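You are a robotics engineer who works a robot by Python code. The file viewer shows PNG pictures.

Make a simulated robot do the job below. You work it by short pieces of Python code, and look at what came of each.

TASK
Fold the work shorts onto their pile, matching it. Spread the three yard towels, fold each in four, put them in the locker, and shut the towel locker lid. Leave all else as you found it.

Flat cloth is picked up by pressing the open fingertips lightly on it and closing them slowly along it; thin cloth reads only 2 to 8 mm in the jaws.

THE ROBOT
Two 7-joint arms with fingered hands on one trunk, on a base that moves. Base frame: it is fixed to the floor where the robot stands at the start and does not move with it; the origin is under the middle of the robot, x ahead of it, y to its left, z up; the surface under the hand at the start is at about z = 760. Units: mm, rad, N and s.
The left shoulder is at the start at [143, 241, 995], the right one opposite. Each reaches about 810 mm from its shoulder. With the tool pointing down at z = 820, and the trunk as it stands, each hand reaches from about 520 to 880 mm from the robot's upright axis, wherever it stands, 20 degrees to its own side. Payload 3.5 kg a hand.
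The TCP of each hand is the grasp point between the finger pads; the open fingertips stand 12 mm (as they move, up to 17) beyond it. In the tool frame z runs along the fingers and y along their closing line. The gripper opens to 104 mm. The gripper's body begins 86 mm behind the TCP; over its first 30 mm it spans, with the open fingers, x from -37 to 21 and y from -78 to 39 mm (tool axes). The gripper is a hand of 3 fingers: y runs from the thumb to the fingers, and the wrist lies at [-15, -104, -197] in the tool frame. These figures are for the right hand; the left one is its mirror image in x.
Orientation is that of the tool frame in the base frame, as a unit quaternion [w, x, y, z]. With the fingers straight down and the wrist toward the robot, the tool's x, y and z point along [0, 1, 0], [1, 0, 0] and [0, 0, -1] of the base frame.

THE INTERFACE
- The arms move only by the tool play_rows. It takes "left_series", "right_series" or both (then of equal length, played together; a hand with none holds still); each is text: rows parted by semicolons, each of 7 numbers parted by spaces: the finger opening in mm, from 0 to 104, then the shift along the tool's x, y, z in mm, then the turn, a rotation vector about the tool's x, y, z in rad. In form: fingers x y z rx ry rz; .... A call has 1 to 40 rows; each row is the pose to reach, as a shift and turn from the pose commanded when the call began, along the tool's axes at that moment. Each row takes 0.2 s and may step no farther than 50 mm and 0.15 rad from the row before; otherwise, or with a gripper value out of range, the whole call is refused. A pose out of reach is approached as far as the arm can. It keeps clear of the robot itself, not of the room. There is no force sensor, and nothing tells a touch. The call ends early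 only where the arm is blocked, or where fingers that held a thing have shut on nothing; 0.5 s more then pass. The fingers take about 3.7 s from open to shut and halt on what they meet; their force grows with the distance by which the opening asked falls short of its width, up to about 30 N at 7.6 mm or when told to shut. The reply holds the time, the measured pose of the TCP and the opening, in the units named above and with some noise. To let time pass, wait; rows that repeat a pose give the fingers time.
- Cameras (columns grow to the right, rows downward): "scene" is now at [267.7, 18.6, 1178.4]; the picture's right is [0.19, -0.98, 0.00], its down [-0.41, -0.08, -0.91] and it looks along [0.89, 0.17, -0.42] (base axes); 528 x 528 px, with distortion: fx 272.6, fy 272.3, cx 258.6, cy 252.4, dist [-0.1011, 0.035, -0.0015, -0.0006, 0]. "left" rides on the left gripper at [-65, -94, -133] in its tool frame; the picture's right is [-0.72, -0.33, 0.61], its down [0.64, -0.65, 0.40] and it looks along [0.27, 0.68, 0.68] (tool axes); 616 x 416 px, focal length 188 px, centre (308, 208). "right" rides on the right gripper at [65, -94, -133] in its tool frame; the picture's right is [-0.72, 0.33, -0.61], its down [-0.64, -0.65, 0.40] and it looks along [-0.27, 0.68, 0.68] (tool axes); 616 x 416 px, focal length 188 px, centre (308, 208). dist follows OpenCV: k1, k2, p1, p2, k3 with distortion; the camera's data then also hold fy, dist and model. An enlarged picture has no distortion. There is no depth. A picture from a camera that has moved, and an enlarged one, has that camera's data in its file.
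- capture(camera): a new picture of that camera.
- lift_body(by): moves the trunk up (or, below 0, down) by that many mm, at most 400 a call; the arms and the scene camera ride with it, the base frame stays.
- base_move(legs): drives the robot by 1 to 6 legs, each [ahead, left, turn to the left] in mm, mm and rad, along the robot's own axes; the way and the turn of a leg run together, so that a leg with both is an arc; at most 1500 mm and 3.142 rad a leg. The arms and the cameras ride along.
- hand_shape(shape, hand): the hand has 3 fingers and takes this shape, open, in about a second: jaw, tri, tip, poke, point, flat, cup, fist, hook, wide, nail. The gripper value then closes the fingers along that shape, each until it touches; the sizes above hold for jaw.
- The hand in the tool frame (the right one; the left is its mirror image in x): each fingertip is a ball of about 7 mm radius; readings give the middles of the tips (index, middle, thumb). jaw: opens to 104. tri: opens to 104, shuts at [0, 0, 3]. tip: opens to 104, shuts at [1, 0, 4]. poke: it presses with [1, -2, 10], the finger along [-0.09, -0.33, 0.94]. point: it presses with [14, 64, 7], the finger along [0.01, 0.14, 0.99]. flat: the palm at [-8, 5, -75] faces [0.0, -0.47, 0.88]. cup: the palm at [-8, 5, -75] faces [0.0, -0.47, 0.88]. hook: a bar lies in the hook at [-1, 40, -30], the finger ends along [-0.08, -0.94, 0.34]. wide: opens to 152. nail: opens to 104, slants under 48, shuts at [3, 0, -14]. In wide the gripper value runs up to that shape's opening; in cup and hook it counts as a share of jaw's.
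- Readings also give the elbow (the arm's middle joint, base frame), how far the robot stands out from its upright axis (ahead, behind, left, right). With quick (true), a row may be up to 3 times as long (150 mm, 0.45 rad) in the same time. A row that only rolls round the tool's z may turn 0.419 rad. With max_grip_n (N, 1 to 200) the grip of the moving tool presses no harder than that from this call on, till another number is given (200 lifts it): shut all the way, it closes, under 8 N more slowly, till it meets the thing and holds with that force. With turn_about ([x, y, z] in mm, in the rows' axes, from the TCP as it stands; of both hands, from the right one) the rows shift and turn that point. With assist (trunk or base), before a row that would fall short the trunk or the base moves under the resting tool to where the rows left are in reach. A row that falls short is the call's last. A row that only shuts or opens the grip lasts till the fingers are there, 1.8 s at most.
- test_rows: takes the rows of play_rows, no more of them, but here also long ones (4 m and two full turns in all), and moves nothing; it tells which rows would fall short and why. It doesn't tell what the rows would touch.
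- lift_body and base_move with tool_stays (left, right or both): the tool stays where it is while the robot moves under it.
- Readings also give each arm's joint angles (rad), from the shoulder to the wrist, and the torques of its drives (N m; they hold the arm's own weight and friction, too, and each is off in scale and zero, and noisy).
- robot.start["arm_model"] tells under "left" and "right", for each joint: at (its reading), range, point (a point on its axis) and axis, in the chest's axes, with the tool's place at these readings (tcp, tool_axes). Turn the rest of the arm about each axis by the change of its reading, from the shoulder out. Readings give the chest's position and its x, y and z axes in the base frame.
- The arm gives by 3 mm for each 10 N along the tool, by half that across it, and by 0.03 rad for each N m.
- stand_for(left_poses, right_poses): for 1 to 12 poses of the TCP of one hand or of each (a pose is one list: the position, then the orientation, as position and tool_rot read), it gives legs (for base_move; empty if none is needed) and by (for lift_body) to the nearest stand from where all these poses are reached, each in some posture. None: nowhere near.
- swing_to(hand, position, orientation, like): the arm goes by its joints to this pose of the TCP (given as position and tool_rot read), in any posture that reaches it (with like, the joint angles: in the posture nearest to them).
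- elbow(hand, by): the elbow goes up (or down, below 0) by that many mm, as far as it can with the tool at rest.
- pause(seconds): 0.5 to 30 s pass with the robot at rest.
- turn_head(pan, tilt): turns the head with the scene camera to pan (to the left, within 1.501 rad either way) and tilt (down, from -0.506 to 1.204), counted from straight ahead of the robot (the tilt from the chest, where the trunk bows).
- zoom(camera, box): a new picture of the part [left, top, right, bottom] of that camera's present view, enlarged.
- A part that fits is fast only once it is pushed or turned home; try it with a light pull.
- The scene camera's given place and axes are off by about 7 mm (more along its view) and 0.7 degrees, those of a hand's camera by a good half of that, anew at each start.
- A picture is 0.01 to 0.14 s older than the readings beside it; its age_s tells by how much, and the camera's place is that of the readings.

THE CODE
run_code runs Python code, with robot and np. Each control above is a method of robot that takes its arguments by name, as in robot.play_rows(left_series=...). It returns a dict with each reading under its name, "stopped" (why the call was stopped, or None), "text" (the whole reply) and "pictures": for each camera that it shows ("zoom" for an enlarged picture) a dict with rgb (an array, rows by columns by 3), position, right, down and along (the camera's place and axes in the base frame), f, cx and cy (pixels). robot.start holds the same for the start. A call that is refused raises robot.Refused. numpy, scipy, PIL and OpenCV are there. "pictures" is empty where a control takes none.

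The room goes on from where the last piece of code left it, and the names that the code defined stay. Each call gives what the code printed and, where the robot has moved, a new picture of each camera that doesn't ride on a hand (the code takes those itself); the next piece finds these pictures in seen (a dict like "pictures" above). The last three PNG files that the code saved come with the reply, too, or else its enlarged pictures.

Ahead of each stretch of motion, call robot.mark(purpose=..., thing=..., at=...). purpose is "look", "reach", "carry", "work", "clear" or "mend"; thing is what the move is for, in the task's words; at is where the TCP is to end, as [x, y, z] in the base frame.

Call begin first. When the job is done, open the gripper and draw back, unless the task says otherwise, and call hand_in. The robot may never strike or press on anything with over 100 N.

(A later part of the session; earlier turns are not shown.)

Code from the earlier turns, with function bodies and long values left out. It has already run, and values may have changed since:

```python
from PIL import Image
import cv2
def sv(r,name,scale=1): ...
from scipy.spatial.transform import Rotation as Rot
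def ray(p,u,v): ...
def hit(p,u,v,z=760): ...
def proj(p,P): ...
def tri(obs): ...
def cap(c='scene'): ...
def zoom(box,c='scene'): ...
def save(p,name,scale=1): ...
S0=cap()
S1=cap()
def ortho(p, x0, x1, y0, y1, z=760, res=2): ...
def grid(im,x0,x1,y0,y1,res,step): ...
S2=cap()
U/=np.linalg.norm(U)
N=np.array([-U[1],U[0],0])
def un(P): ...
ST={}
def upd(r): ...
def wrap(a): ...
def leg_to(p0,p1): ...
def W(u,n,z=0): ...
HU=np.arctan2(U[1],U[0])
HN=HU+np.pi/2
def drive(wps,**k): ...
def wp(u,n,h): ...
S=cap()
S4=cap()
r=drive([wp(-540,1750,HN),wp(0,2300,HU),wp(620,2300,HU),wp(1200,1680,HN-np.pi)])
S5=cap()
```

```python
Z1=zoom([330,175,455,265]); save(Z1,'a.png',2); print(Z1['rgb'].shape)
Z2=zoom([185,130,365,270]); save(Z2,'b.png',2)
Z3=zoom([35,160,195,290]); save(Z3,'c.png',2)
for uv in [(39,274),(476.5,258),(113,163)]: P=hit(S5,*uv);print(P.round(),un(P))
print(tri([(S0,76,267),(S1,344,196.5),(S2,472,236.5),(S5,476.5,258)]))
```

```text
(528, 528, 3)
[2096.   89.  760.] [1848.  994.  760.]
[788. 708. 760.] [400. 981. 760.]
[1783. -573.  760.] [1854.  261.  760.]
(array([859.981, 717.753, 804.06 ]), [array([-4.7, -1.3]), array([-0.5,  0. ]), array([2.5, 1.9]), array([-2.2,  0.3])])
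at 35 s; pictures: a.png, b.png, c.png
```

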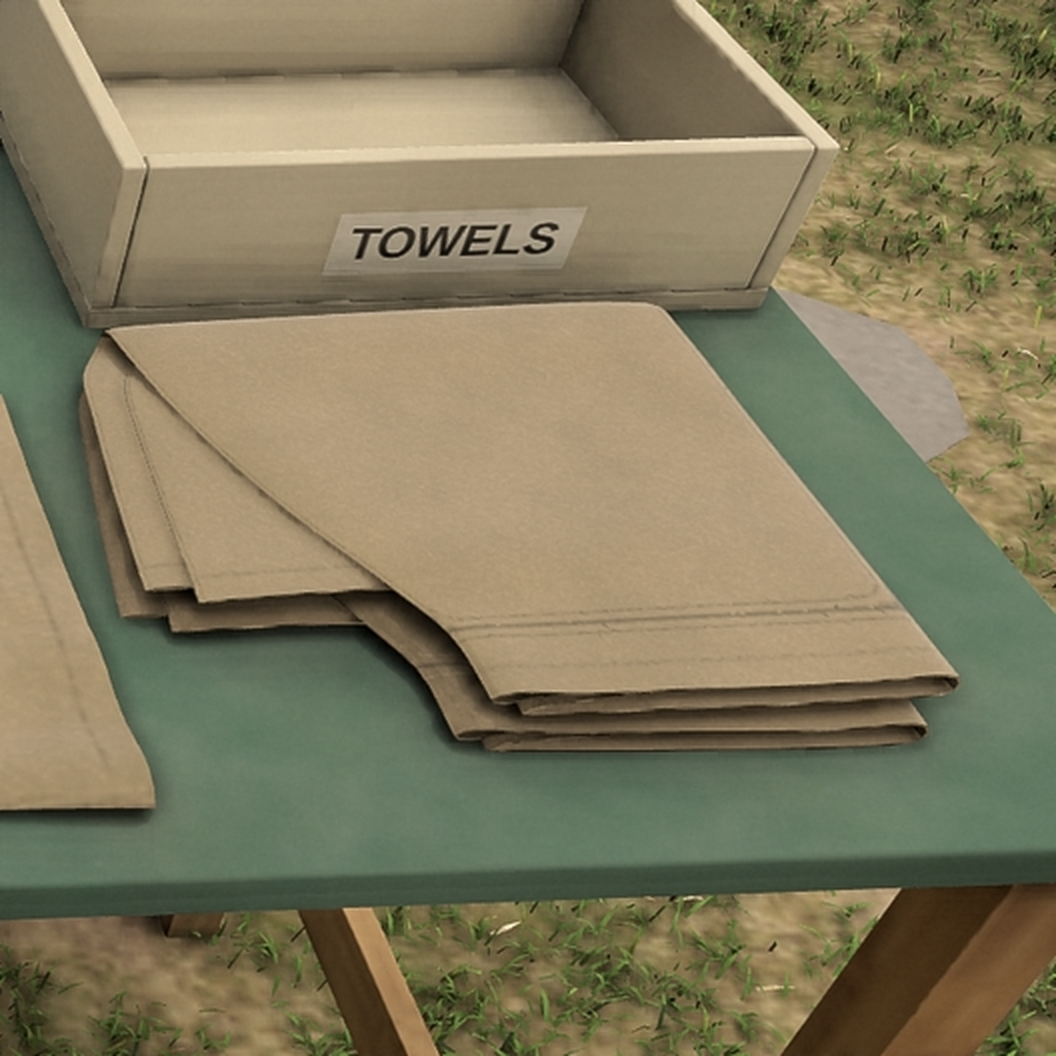

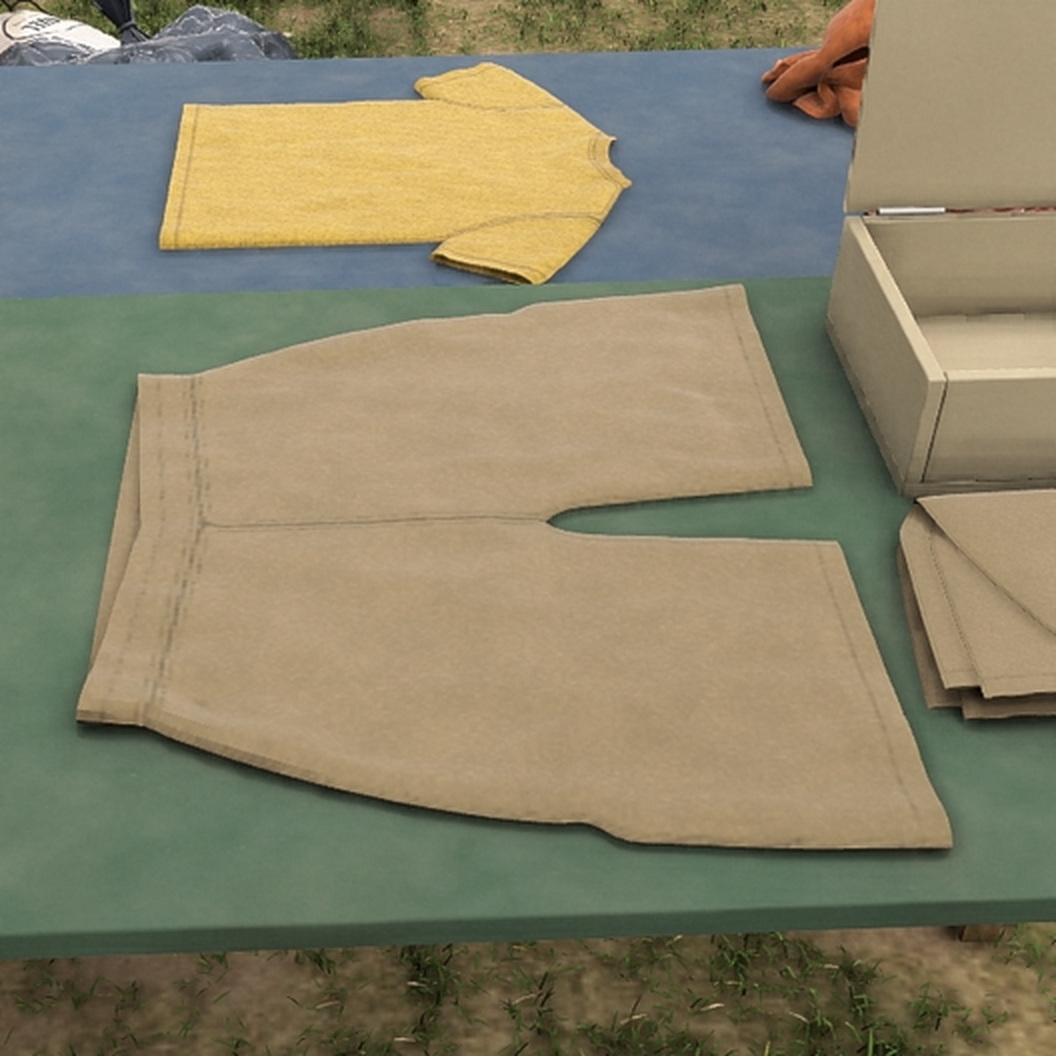

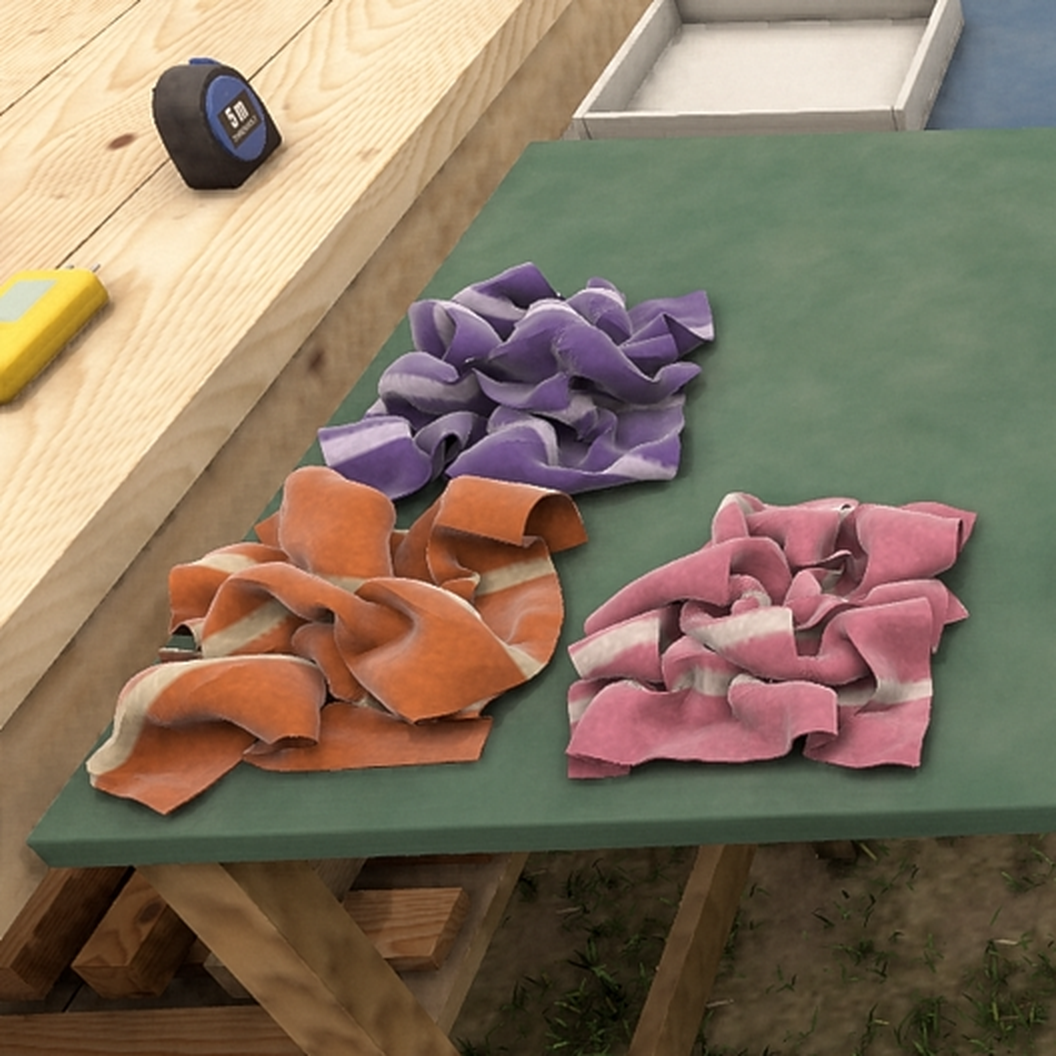

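```python
def crop(p,u,v,h=20,s=12):
    im=Image.fromarray(p['rgb']).crop((u-h,v-h,u+h,v+h)).resize((2*h*s,2*h*s),Image.BICUBIC); return np.array(im)
ims=[crop(S0,76,267),crop(S1,344,196),crop(S5,476,258),crop(S0,407,207),crop(S5,113,163),crop(S0,249,386)]
save(np.vstack([np.hstack(ims[:3]),np.hstack(ims[3:])]),'a.png')
L5=cap('left');R5=cap('right');save(L5,'l.png',1.6);save(R5,'r.png',1.6)
print(tri([(S0,406.5,206),(S5,113,163)]))
print(tri([(S0,214,166.5),(S5,421,84.5)]))
print(tri([(S0,325,151),(S5,338.5,83)]))
print(tri([(S0,138,273),(S5,429.5,172.5)]))
```

```text
(array([1780.231, -497.12 ,  803.109]), [array([-1. ,  1.5]), array([-0.9, -1.8])])
(array([ 588.027,  135.447, 1135.577]), [array([-1.2,  1. ]), array([-0.3, -0.4])])
(array([ 895.894,   -6.657, 1134.797]), [array([-0.2,  0.5]), array([-0. , -0.3])])
(array([714.926, 377.856, 895.754]), [array([-3.8, -0.1]), array([-2.2, -0.2])])
at 35 s; pictures: a.png, l.png, r.png
```

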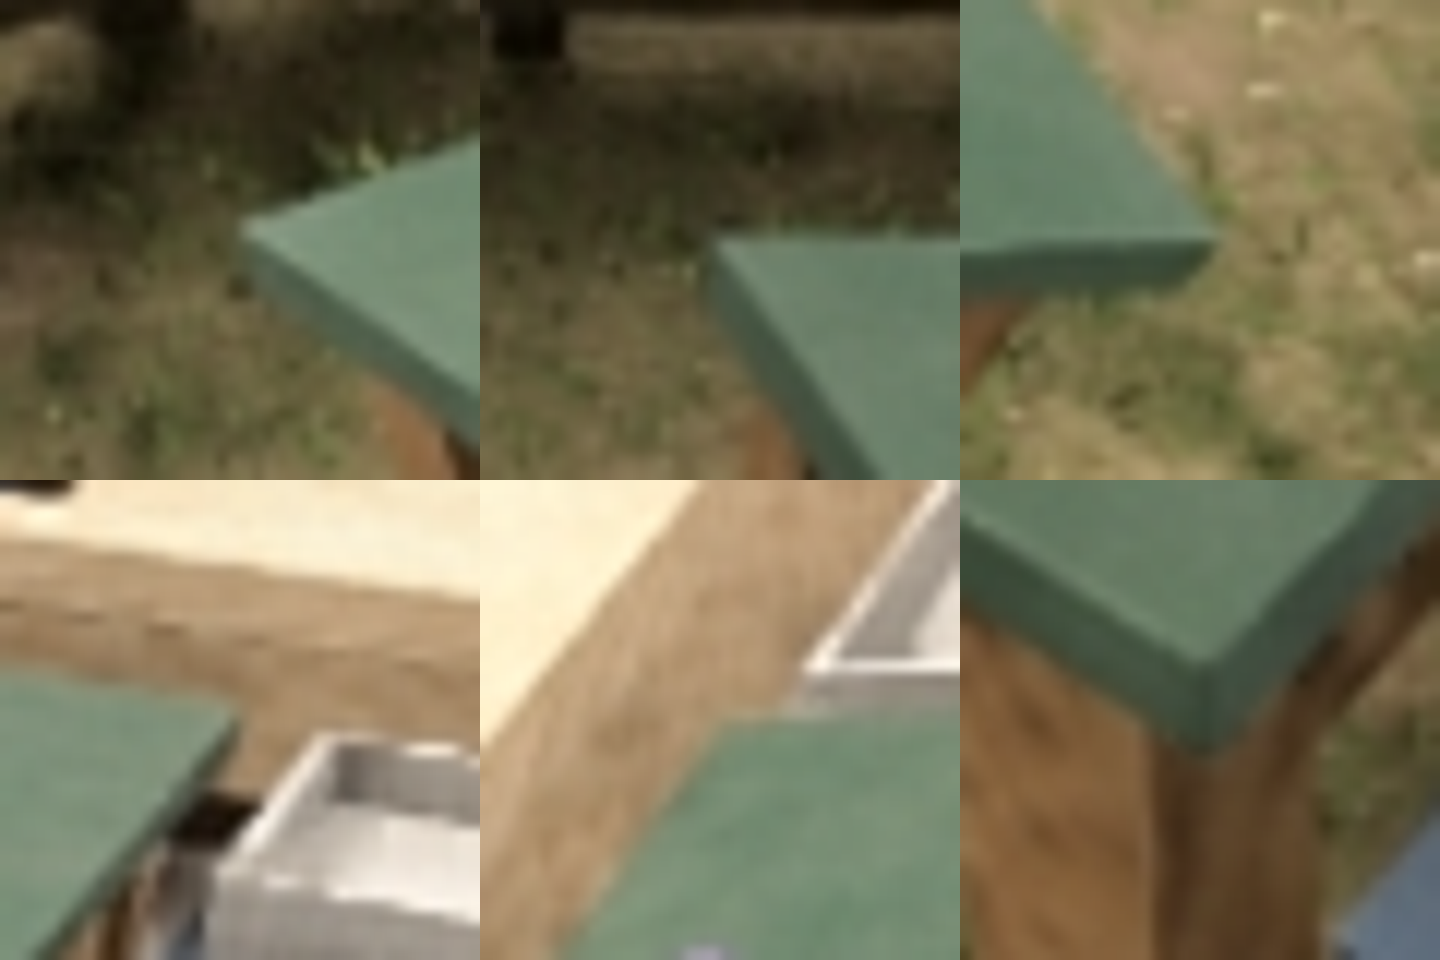

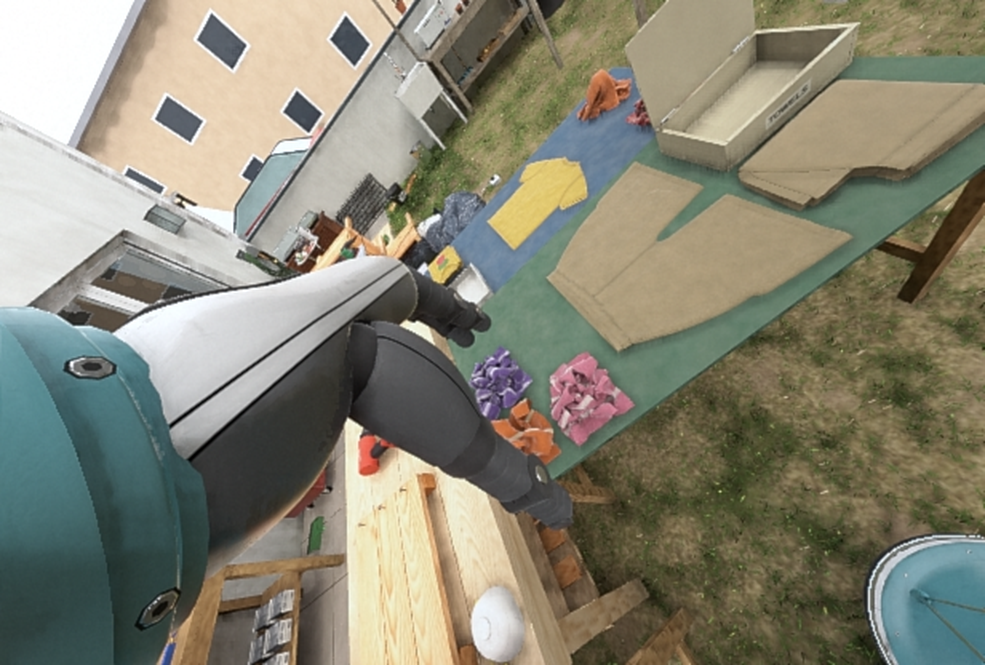

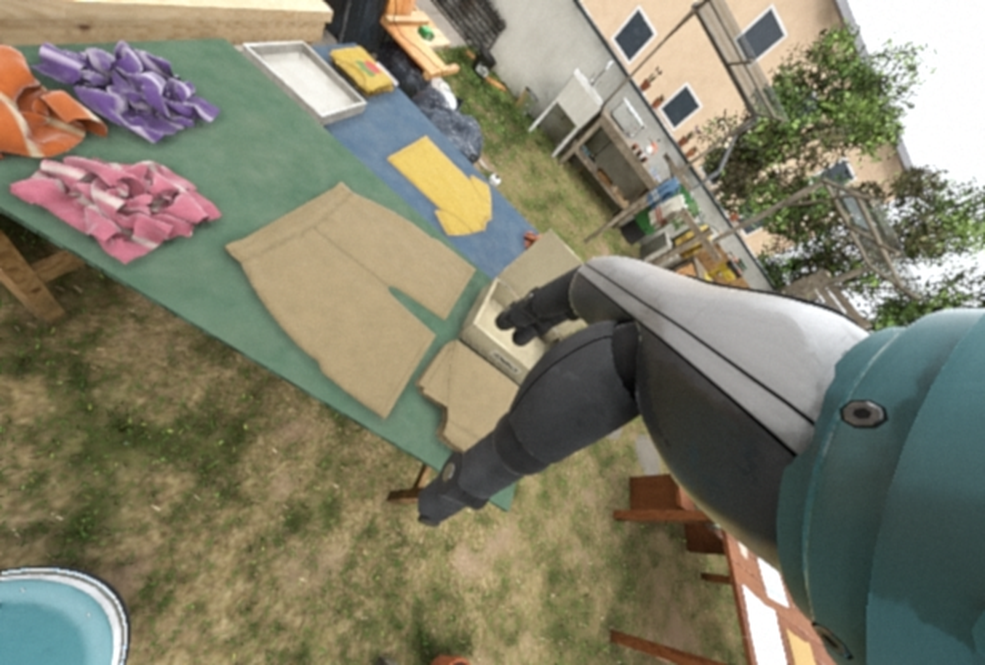

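```python
ZT=803.
cFR=hit(S5,477,257.7,ZT); cFL=hit(S5,39,274,ZT); cBL=hit(S5,113,163,ZT)
print(cFR,cFL,cBL,np.linalg.norm(cFL-cFR),np.linalg.norm(cBL-cFL))
EY=(cFL-cFR);EY/=np.linalg.norm(EY);EX=np.cross(EY,[0,0,1.]);O=cFR.copy();O[2]=0
RT=np.array([EX,EY,[0,0,1.]]).T   # table->base
HT=np.arctan2(EX[1],EX[0]);print(HT)
def T2B(P): return np.asarray(P,float)@RT.T+O
def B2T(P): return (np.asarray(P,float)-O)@RT
def hT(p,u,v,z=None): return B2T(hit(p,u,v,ZT if z is None else z))
def orthoT(p,x0,x1,y0,y1,z=None,res=1.,step=50,draw=True):
    z=ZT if z is None else z
    xs=np.arange(x1,x0,-res); ys=np.arange(y1,y0,-res)
    X,Y=np.meshgrid(xs,ys,indexing='ij')
    uv=proj(p,T2B(np.stack([X,Y,np.full_like(X,z,dtype=float)],-1))).astype(np.float32)
    uv=np.nan_to_num(uv,nan=-10)
    im=cv2.remap(p['rgb'],uv[...,0],uv[...,1],cv2.INTER_CUBIC)
    if draw:
        ov=im.copy()
        for x in np.arange(np.ceil(x0/step)*step,x1,step):
            v=int(round((x1-x)/res)); cv2.line(ov,(0,v),(im.shape[1],v),(255,255,255),1)
        for y in np.arange(np.ceil(y0/step)*step,y1,step):
            u=int(round((y1-y)/res)); cv2.line(ov,(u,0),(u,im.shape[0]),(255,255,255),1)
        im=cv2.addWeighted(im,0.75,ov,0.25,0)
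        for x in np.arange(np.ceil(x0/step)*step,x1,step):
            cv2.putText(im,str(int(x)),(2,int((x1-x)/res)-2),0,0.45,(255,255,0),1)
        for y in np.arange(np.ceil(y0/step)*step,y1,step):
            cv2.putText(im,str(int(y)),(int((y1-y)/res)+2,12),0,0.45,(255,255,0),1)
    return im
print(B2T(cBL),B2T(list(ST['robot x, y, heading'][:2])+[0]))
save(orthoT(S5,-100,800,-100,1500,res=1.2,step=100),'a.png')
save(orthoT(Z1,-20,450,-20,450,z=ZT+25,res=0.5),'b.png')
save(orthoT(Z2,-20,750,330,950,z=ZT+3,res=0.7),'c.png')
```

```text
[847.573 720.237 803.   ] [2071.416  141.952  803.   ] [1778.749 -475.607  803.   ] 1353.5904732467204 683.3980798444704
-2.0122152899912082
[ 683.398 1352.811  803.   ] [-661.043  727.996    0.   ]
at 35 s; pictures: a.png, b.png, c.png
```

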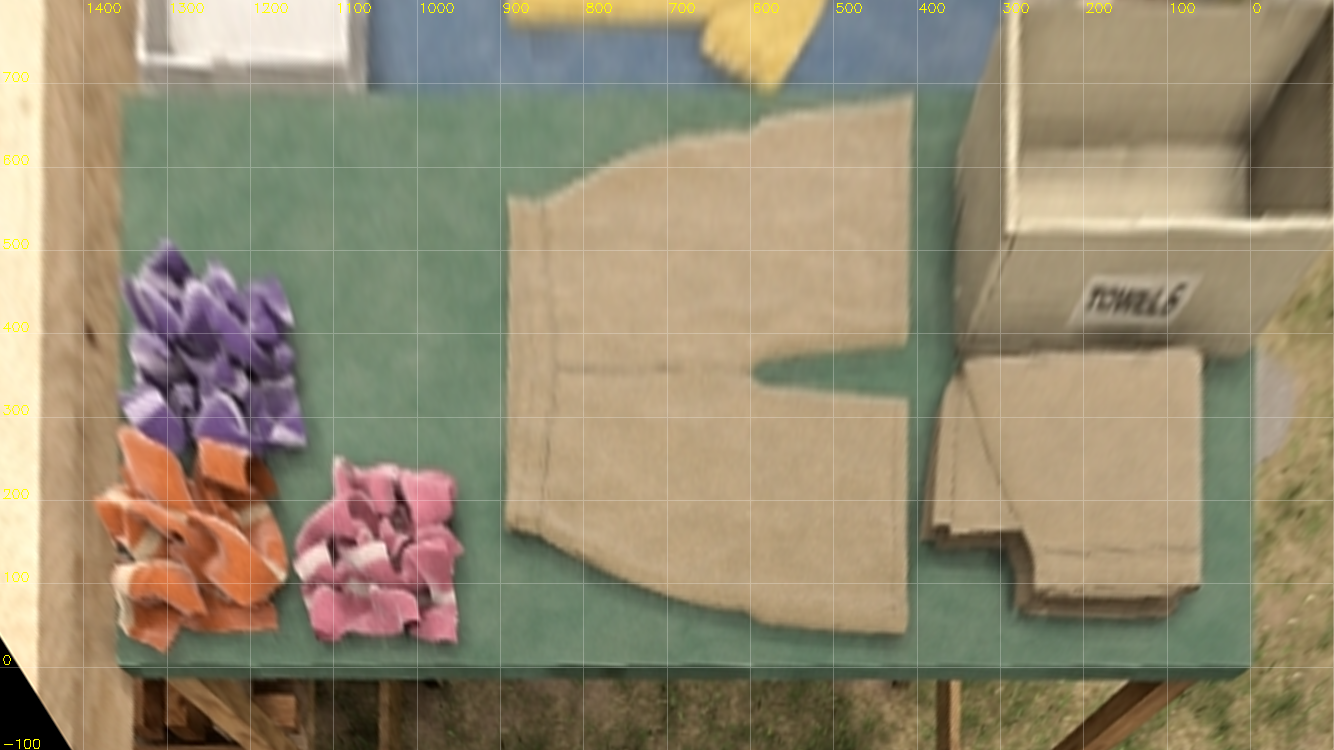

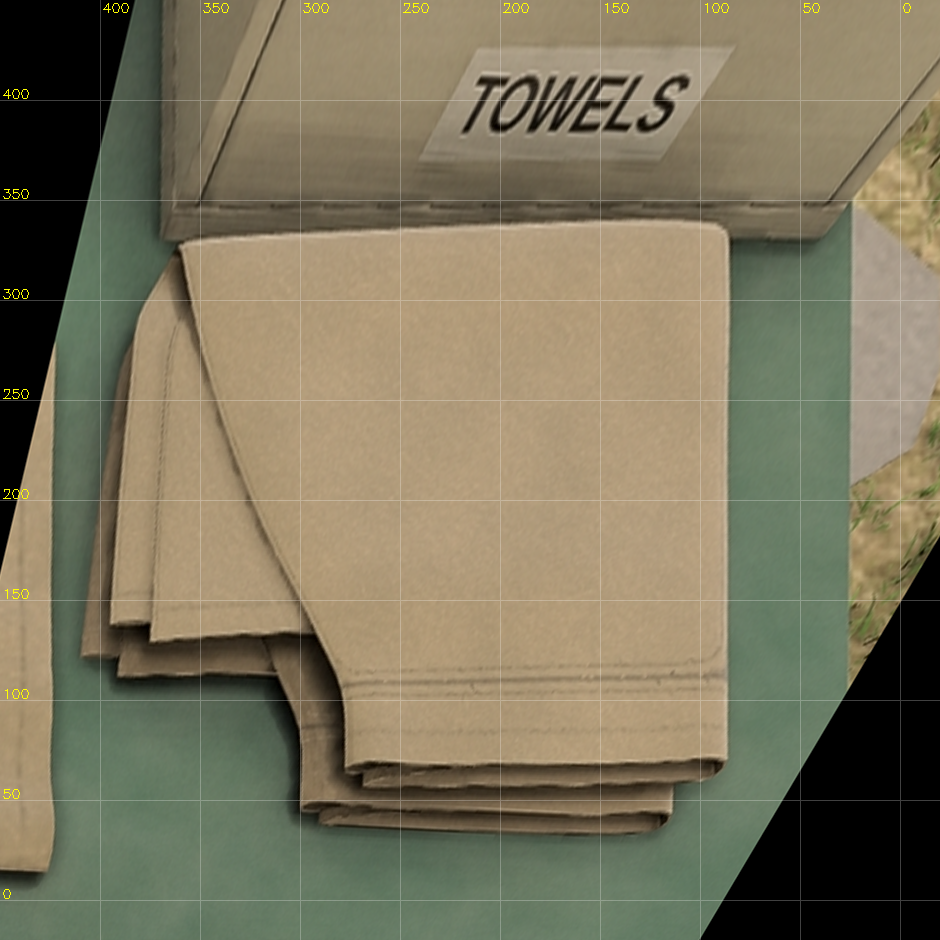

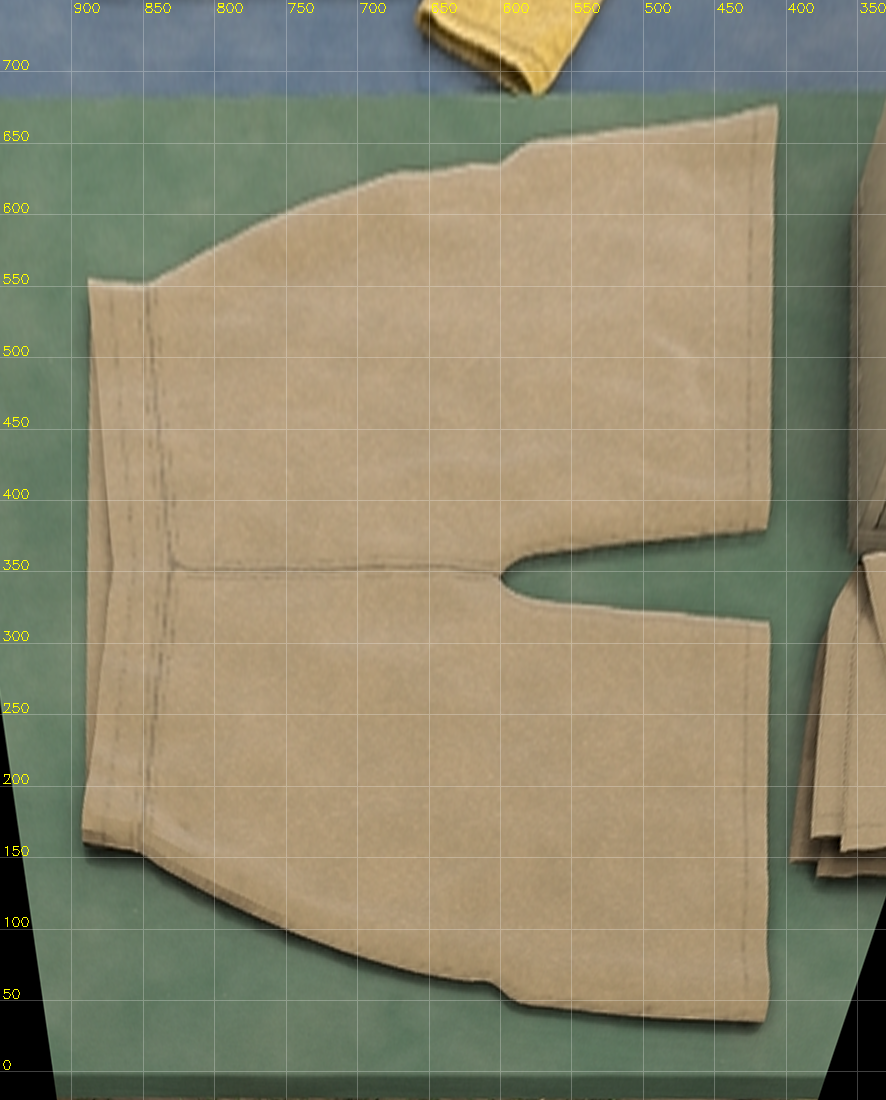

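```python
import time
AM=robot.start['arm_model']
def rotm(a,t):
    a=np.asarray(a,float);a=a/np.linalg.norm(a);K=np.array([[0,-a[2],a[1]],[a[2],0,-a[0]],[-a[1],a[0],0]]);return np.eye(3)+np.sin(t)*K+(1-np.cos(t))*K@K
AMn={h:{k:np.array(v,float) for k,v in AM[h].items()} for h in AM}
def fk(h,q):
    m=AMn[h];R=np.eye(3);t=np.zeros(3);ax=[];pt=[]
    for i in range(7):
        a=m['axis'][i];p=m['point'][i]
        ax.append(R@a);pt.append(R@p+t)
        Ri=rotm(a,q[i]-m['at'][i]); t=t+R@(p-Ri@p); R=R@Ri
    return R@m['tcp']+t, R@m['tool_axes'].T, np.array(ax),np.array(pt)
def chest(zc):
    b=max(0,0.352-(zc-1001.7)*0.001034); return np.array([360*np.sin(b),0,zc]),rotm([0,1,0],b)
def ik(h,P,R,q0,it=60,margin=0.02):
    m=AMn[h];lo=m['range'][:,0]+margin;hi=m['range'][:,1]-margin;q=np.clip(np.array(q0,float),lo,hi)
    for k in range(it):
        p,Rr,ax,pt=fk(h,q); e=np.r_[(P-p)/200,Rot.from_matrix(R@Rr.T).as_rotvec()]
        if np.linalg.norm(e)<2e-3: break
        J=np.vstack([np.cross(ax,p-pt).T/200,ax.T]); 
        dq=J.T@np.linalg.solve(J@J.T+0.003*np.eye(6),e)
        bl=((q<=lo+1e-6)&(dq<0))|((q>=hi-1e-6)&(dq>0))
        if bl.any():
            J[:,bl]=0; dq=J.T@np.linalg.solve(J@J.T+0.003*np.eye(6),e)
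        n=np.abs(dq).max(); q=np.clip(q+dq*min(1,0.4/max(n,1e-9)),lo,hi)
    return q,np.linalg.norm(e),pt
RD=np.array([[0,1,0],[1,0,0],[0,0,-1.]]).T
def ori(yaw=0,pitch=0,roll=0):
    # yaw about z; pitch>0: fingers swing forward (+X of table/robot); roll>0: fingers swing to the left (+Y); degrees
    return rotm([1,0,0],np.radians(roll))@rotm([0,1,0],-np.radians(pitch))@rotm([0,0,1],np.radians(yaw))@RD
SEEDS=[[2.04,0.449,-0.944,1.276,1.164,-1.5,0.668],[1.0,0.5,-0.5,1.3,0.5,-1.0,0.3],[1.5,1.0,-1.3,1.5,1.3,-1.2,0.8],[0.3,0.5,0,1.8,0,-1.2,0]]
def reach(h,Pr,R,zc,seeds=None):
    c,Rc=chest(zc);P=Rc.T@(np.array(Pr,float)-c);R2=Rc.T@R
    best=None
    for s in (seeds or SEEDS):
        q,e,pt=ik(h,P,R2,s)
        if e<5e-3: return q,pt@Rc.T+c
    return None
t0=time.time()
for zc in (950,1000,1100,1200):
  for yaw,pitch in [(0,0),(45,0),(90,0),(90,30),(90,50),(90,-30)]:
    xs=[x for x in range(200,1000,25) if reach('right',[x,-218,815],ori(yaw,pitch),zc,SEEDS[:3]) is not None]
    print(zc,yaw,pitch,(min(xs),max(xs),len(xs)) if xs else None)
print(time.time()-t0)
```

```text
950 0 0 (500, 825, 14)
950 45 0 (450, 800, 15)
950 90 0 (375, 700, 14)
950 90 30 (475, 800, 14)
950 90 50 (550, 875, 14)
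950 90 -30 (275, 625, 15)
1000 0 0 (500, 825, 14)
1000 45 0 (450, 775, 14)
1000 90 0 (375, 700, 14)
1000 90 30 (475, 800, 14)
1000 90 50 (525, 850, 14)
1000 90 -30 (275, 600, 14)
1100 0 0 (450, 775, 14)
1100 45 0 (400, 725, 14)
1100 90 0 (325, 650, 14)
1100 90 30 (400, 750, 15)
1100 90 50 (425, 800, 16)
1100 90 -30 (200, 550, 15)
1200 0 0 (350, 725, 16)
1200 45 0 (275, 675, 17)
1200 90 0 (200, 600, 17)
1200 90 30 (275, 675, 17)
1200 90 50 (200, 725, 22)
1200 90 -30 (200, 475, 12)
16.60986018180847
at 35 s; pictures: none, as the robot has not moved
```

```python
Zb1=zoom([130,408,370,528]); 
print(S5['position'],B2T(S5['position']))
robot.mark(purpose='reach',thing='the work shorts',at=[1367,629,1131])
r=upd(robot.lift_body(by=-250))
r=upd(robot.turn_head(pan=0,tilt=1.0));print(r['text'])
S6=cap();save(S6,'s1.png',2);save(Zb1,'a.png',2)
print(B2T(S6['position']),S6['along'])
```

```text
[1723.2  884.9 1401.9] [-522.968  721.347 1401.9  ]
time_s: 39.9
left_position: [1796.7, 440.6, 1192.0]
left_tool_rot: [0.0, 0.97, -0.242, -0.002]
left_grip_width: 103.8
left_shape: jaw
left_fingertips: [[-7.3, 58.3, 3.7], [11.7, 59.6, 4.1], [0.4, -58.8, 1.5]]
left_joint angles: [2.723, 0.78, -1.244, 1.468, 1.644, -2.009, 0.724]
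left_joint torques: [7.38, -2.42, 1.99, -1.15, -0.48, 0.61, -0.01]
left_elbow: [2031.0, 540.0, 1168.0]
right_position: [1367.2, 628.6, 1131.6]
right_tool_rot: [0.001, 0.97, -0.242, 0.0]
right_grip_width: 103.8
right_shape: jaw
right_fingertips: [[5.7, 57.9, 2.8], [-10.3, 58.8, 4.3], [0.1, -58.6, 1.5]]
right_joint angles: [2.436, 0.628, -1.056, 1.625, 1.477, -2.011, 0.946]
right_joint torques: [8.93, -0.54, 3.38, -0.59, -0.36, 0.41, -0.02]
right_elbow: [1268.0, 876.0, 1133.0]
trunk travel left (down, up): [-95.0, 659.0]
robot x, y, heading: [1788.2, 1006.8, -2.06]
stands out: [610.0, 240.0, 510.0, 470.0]
chest position: [1730.5, 898.0, 1001.0]
chest axes: [[-0.4408, -0.8282, -0.346], [0.8828, -0.4698, 0.0], [-0.1626, -0.3054, 0.9382]]
head pan, tilt: [-0.002, 0.998]
[-418.224  716.424 1127.   ] [-0.255 -0.477 -0.841]
at 40 s; pictures: scene, s1.png, a.png
```

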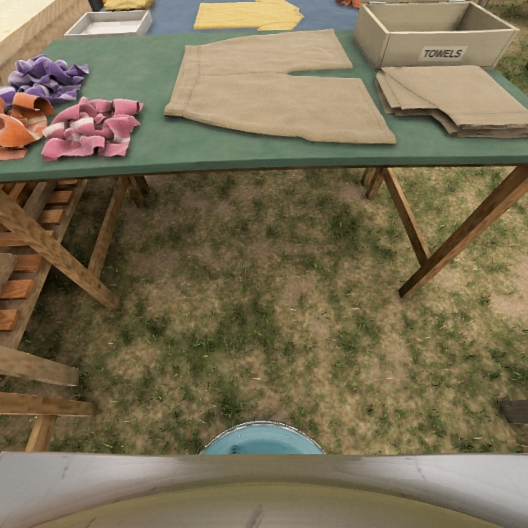

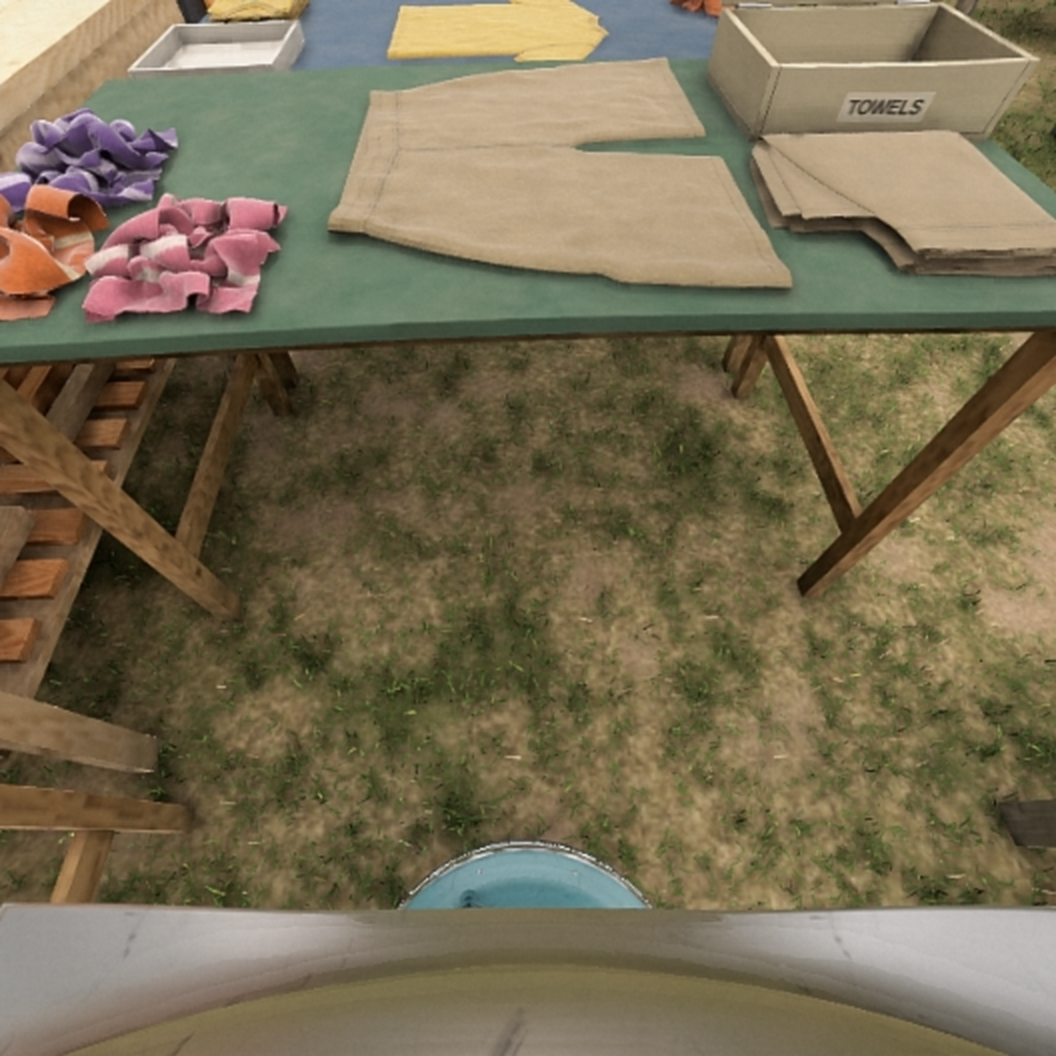

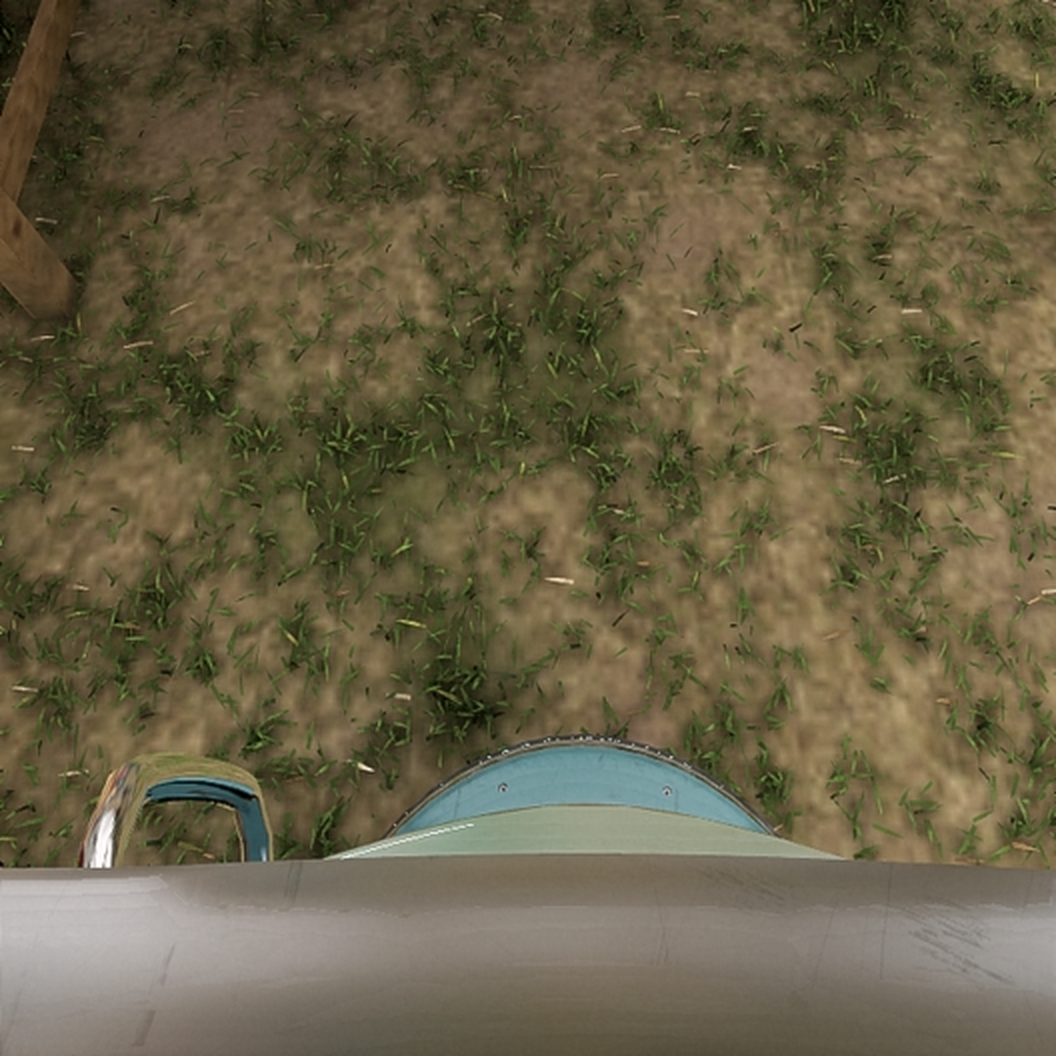

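```python
L6=cap('left');R6=cap('right')
VIEWS=[('scene',S5),('scene',Z1),('scene',Z2),('scene',Z3),('scene',Zb1),('left',L5),('right',R5),('scene',S6),('left',L6),('right',R6)]
def tiles(c,boxes): 
    return [(c,zoom(b,c)) for b in boxes]
VIEWS+=tiles('scene',[[140,0,290,150],[270,0,420,150],[378,0,528,150],[0,0,170,170],[60,180,300,420],[260,180,500,420]])
VIEWS+=tiles('left',[[300,0,616,213],[380,180,616,340],[360,260,600,416]])
VIEWS+=tiles('right',[[0,0,316,213],[0,180,236,340],[16,260,256,416]])
save(L6,'l.png',1.6);save(R6,'r.png',1.6)
ims=[orthoT(p,-700,300,0,1400,z=0,res=4,draw=False) for c,p in VIEWS]
ims+= [np.zeros_like(ims[0])]*(24-len(ims))
save(np.vstack([np.hstack(ims[i:i+4]) for i in range(0,24,4)]),'a.png')
```

```text
at 40 s; pictures: l.png, r.png, a.png
```

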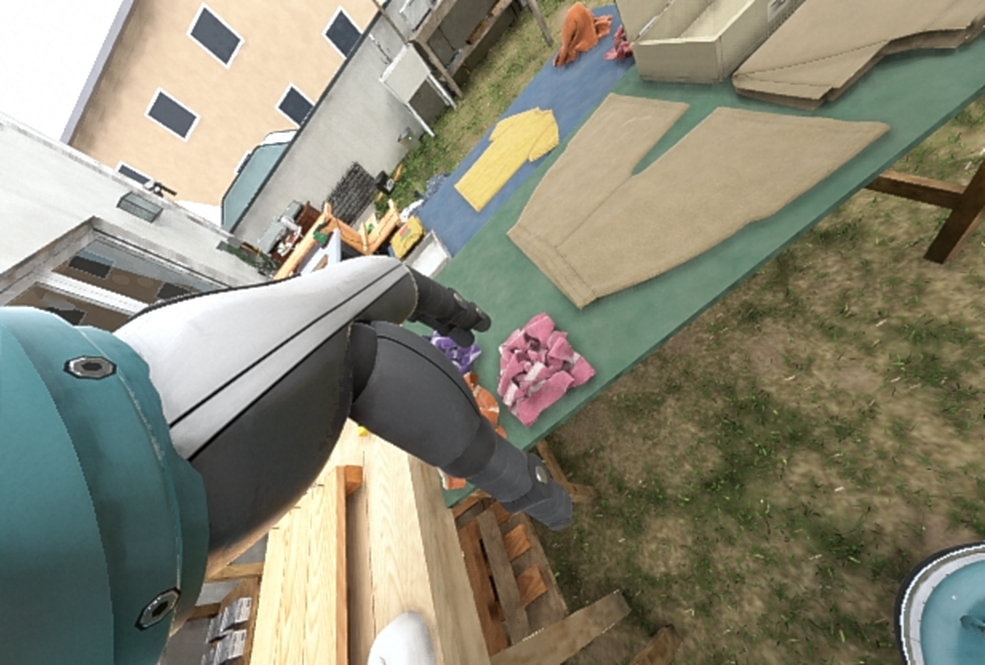

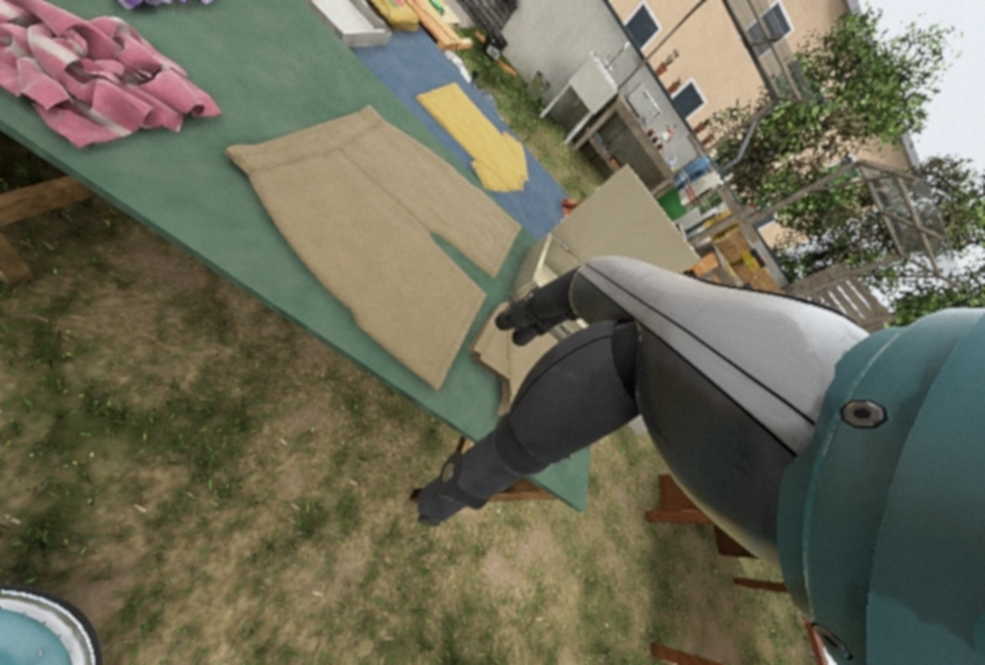

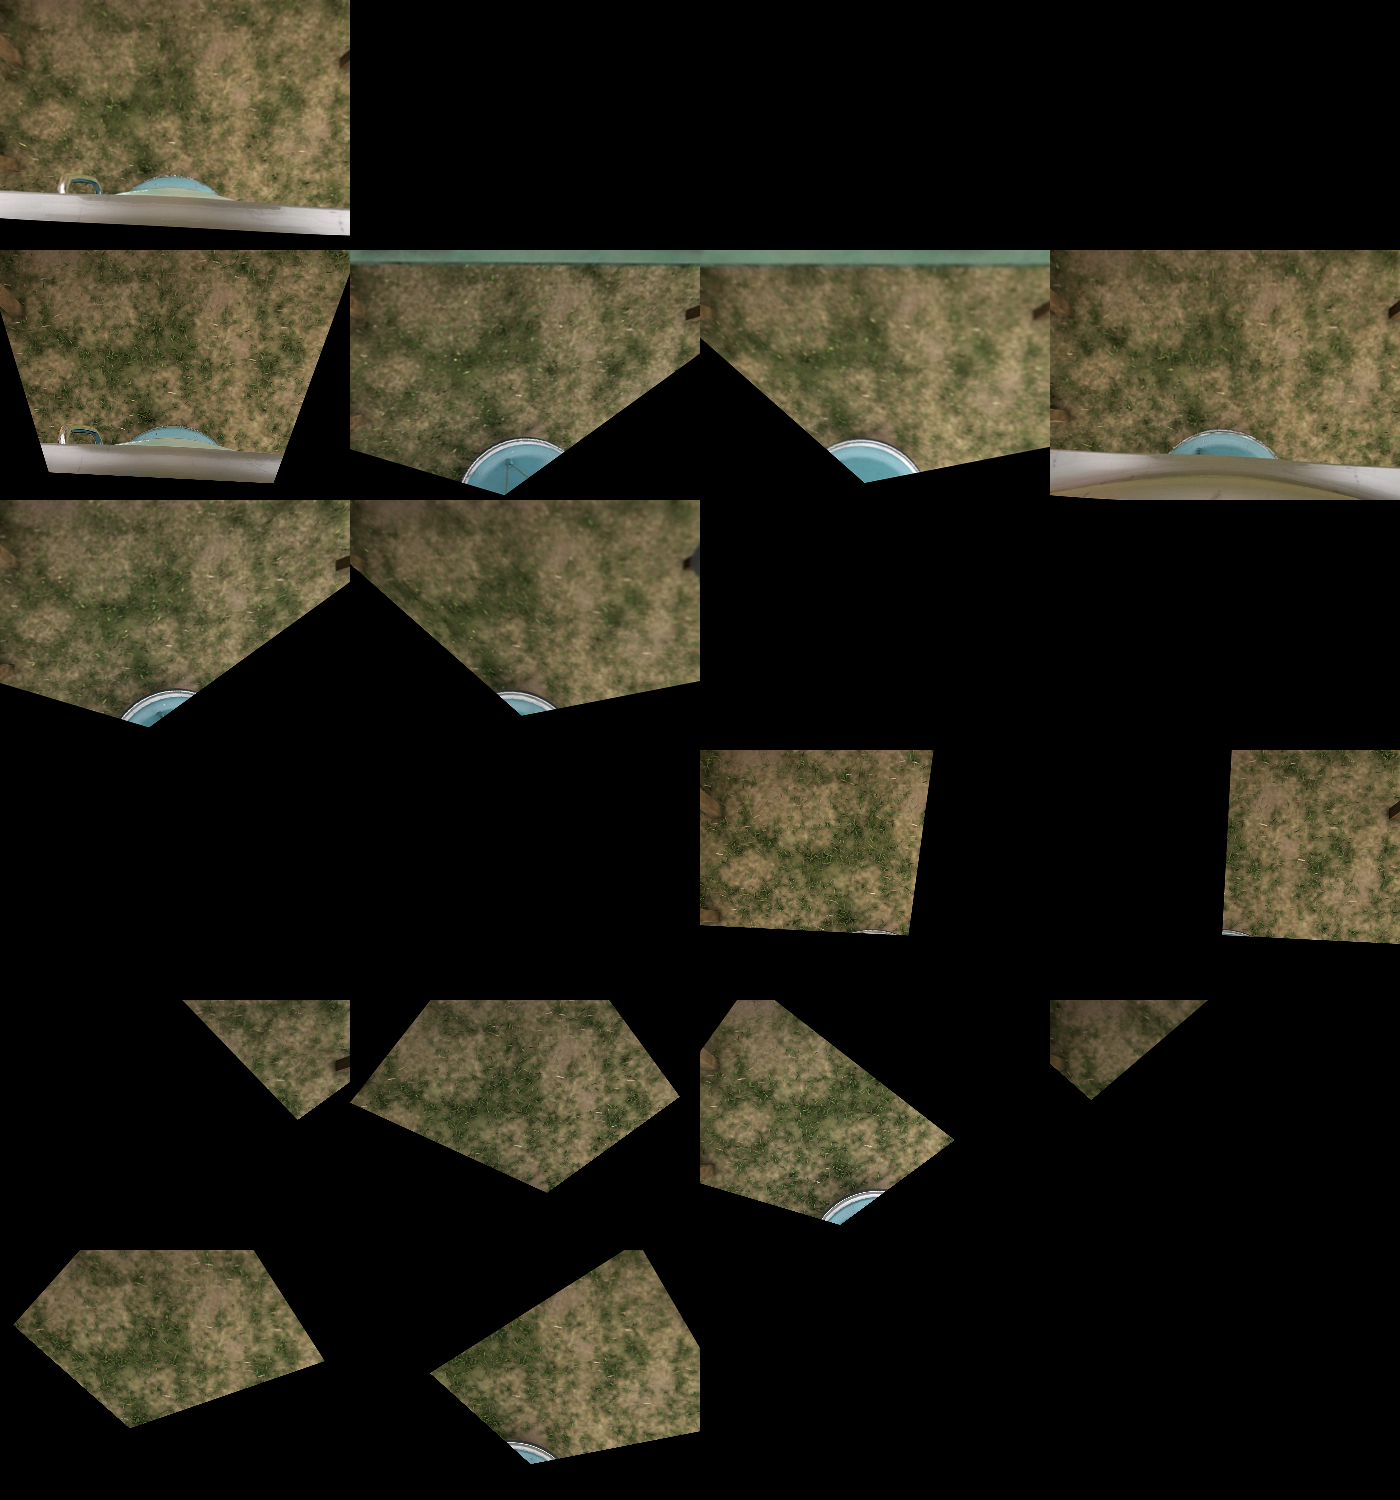

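```python
from scipy.optimize import least_squares
def patch(p,c,half,res,mode):
    im=orthoT(p,c[0]-half,c[0]+half,c[1]-half,c[1]+half,z=c[2],res=res,draw=False).astype(np.float32)
    H,Wd=p['rgb'].shape[:2]
    cs=proj(p,T2B([[c[0]+a*half,c[1]+b*half,c[2]] for a in(-1,1) for b in(-1,1)]))
    if not(np.all(np.isfinite(cs)) and cs.min()>1 and cs[:,0].max()<Wd-2 and cs[:,1].max()<H-2): return None
    if mode=='rg': g=(im[...,0]-im[...,1])/(im.sum(-1)+10)*500
    else: g=im.mean(-1)
    return cv2.GaussianBlur(g,(0,0),1.2)
def match(pref,p,c,th,sh,res,mode):
    a=patch(pref,c,th,res,mode);b=patch(p,c,th+sh,res,mode)
    if a is None or b is None: return None
    m=cv2.matchTemplate(b,a,cv2.TM_CCOEFF_NORMED);_,mx,_,(u,v)=cv2.minMaxLoc(m)
    if not(0<u<m.shape[1]-1 and 0<v<m.shape[0]-1): return None
    du=0.5*(m[v,u-1]-m[v,u+1])/(m[v,u-1]-2*m[v,u]+m[v,u+1]);dv=0.5*(m[v-1,u]-m[v+1,u])/(m[v-1,u]-2*m[v,u]+m[v+1,u])
    P=np.array([c[0]+sh-(v+dv)*res,c[1]+sh-(u+du)*res,c[2]])
    return proj(p,T2B(P)),mx
LM=[];OBS=[]
for x in range(-300,200,110):
    for y in range(250,1200,130):
        c=np.array([x,y,0.]);o=[]
        for i,(cam,p) in enumerate(VIEWS):
            m=match(S5,p,c,60,40,2,'g')
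            if m and m[1]>0.7:o.append((i,len(LM),m[0]))
        if len(o)>2: LM.append((T2B(c),0));OBS+=o
nF=len(LM)
for c in [(555,888),(160,892),(36,415),(315,412),(380,413),(346,598),(55,600)]:
    c=np.array([*c,ZT+3]);o=[]
    for i,(cam,p) in enumerate(VIEWS):
        m=match(Z2,p,c,22,22,1,'rg')
        if m and m[1]>0.85:o.append((i,len(LM),m[0]))
    print(c,[x[0] for x in o])
    if len(o)>2: LM.append((T2B(c),1));OBS+=o
print(nF,len(OBS))
CAL={k:np.zeros(6) for k in('scene','left','right')}
def corr(p,e):
    R=np.array([p['right'],p['down'],p['along']]).T
    uu,_,vv=np.linalg.svd(R);R=uu@vv
    R2=R@Rot.from_rotvec(e[3:]).as_matrix();q=dict(p);q['position']=np.array(p['position'])+R@e[:3];q['right'],q['down'],q['along']=R2.T;return q
CN=['scene','left','right']
def solve(VIEWS,LM,OBS,x0=None):
    byv={}
    for i,j,uv in OBS: byv.setdefault(i,[]).append((j,uv))
    byv={i:(np.array([a for a,b in v]),np.array([b for a,b in v])) for i,v in byv.items()}
    fl=np.array([t==0 for P,t in LM])
    def res(x):
        E=x[:18].reshape(3,6);P=x[18:].reshape(-1,3);out=[]
        for i,(js,uv) in byv.items():
            cam,p=VIEWS[i];q=corr(p,E[CN.index(cam)])
            out.append(((proj(q,P[js])-uv)/p['f']/0.0015).ravel())
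        sg=np.array([[5,5,7,.008,.008,.008],[3,3,4,.005,.005,.005],[3,3,4,.005,.005,.005]])
        out.append((E/sg).ravel());out.append(P[fl,2]/6)
        return np.concatenate(out)
    x0=np.r_[np.zeros(18),np.array([P for P,t in LM]).ravel()]
    s=least_squares(res,x0,loss='soft_l1',x_scale=np.r_[np.tile([1,1,1,.002,.002,.002],3),np.ones(len(x0)-18)])
    print('rms',np.sqrt(np.mean(s.fun**2)),np.median(np.abs(s.fun)));return s.x[:18].reshape(3,6),s.x[18:].reshape(-1,3)
E,P=solve(VIEWS,LM,OBS);print(E[:,:3],np.degrees(E[:,3:]));print(B2T(P[nF:]),P[:nF,2].mean())
```

```text
[555. 888. 806.] [0, 2, 5, 7, 8, 10, 16]
[160. 892. 806.] [0, 5, 7, 8, 10, 16]
[ 36. 415. 806.] [0, 1, 5, 6, 7, 8, 9, 16]
[315. 412. 806.] [0, 2, 5, 6, 7, 8, 9, 11, 16]
[380. 413. 806.] [0, 2, 5, 6, 7, 8, 9, 11, 16]
[346. 598. 806.] [0, 2, 5, 6, 7, 8, 9, 11, 16, 19]
[ 55. 600. 806.] [0, 2, 5, 6, 7, 8, 9, 16]
40 418
rms 0.5427454337901242 0.3725143994214864
[[-2.389  5.611 -8.704]
 [-0.393 -0.57   9.098]
 [ 1.233  0.205  2.062]] [[-0.156 -0.258  0.253]
 [ 0.018  0.474  0.086]
 [-0.595  0.398  0.053]]
[[550.329 897.847 805.36 ]
 [153.832 901.798 804.352]
 [ 26.957 421.472 804.675]
 [309.056 417.803 802.62 ]
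 [377.687 417.807 798.802]
 [347.275 604.064 798.105]
 [ 51.855 606.27  798.062]] -0.6250859858539544
at 40 s; pictures: none, as the robot has not moved
```

```python
for i,k in enumerate(CN): CAL[k]=E[i]
ZT=799.
def C(p,cam='scene'): return corr(p,CAL[cam])
def cap(c='scene'):
    p=robot.capture(camera=c)['pictures'][c]; q=C(p,c); q['raw']=p; return q
def zoom(box,c='scene'):
    p=robot.zoom(camera=c,box=[int(round(x)) for x in box])['pictures']['zoom']; q=C(p,c); q['raw']=p; return q
Zp=C(VIEWS[12][1]); save(Zp,'a.png',2)
Zl=C(VIEWS[16][1],'left'); save(Zl,'b.png',2)
Zh=C(Z1)
save(orthoT(C(Z2),-20,750,330,950,z=ZT+3,res=0.7),'c.png')
```

```text
at 40 s; pictures: a.png, b.png, c.png
```

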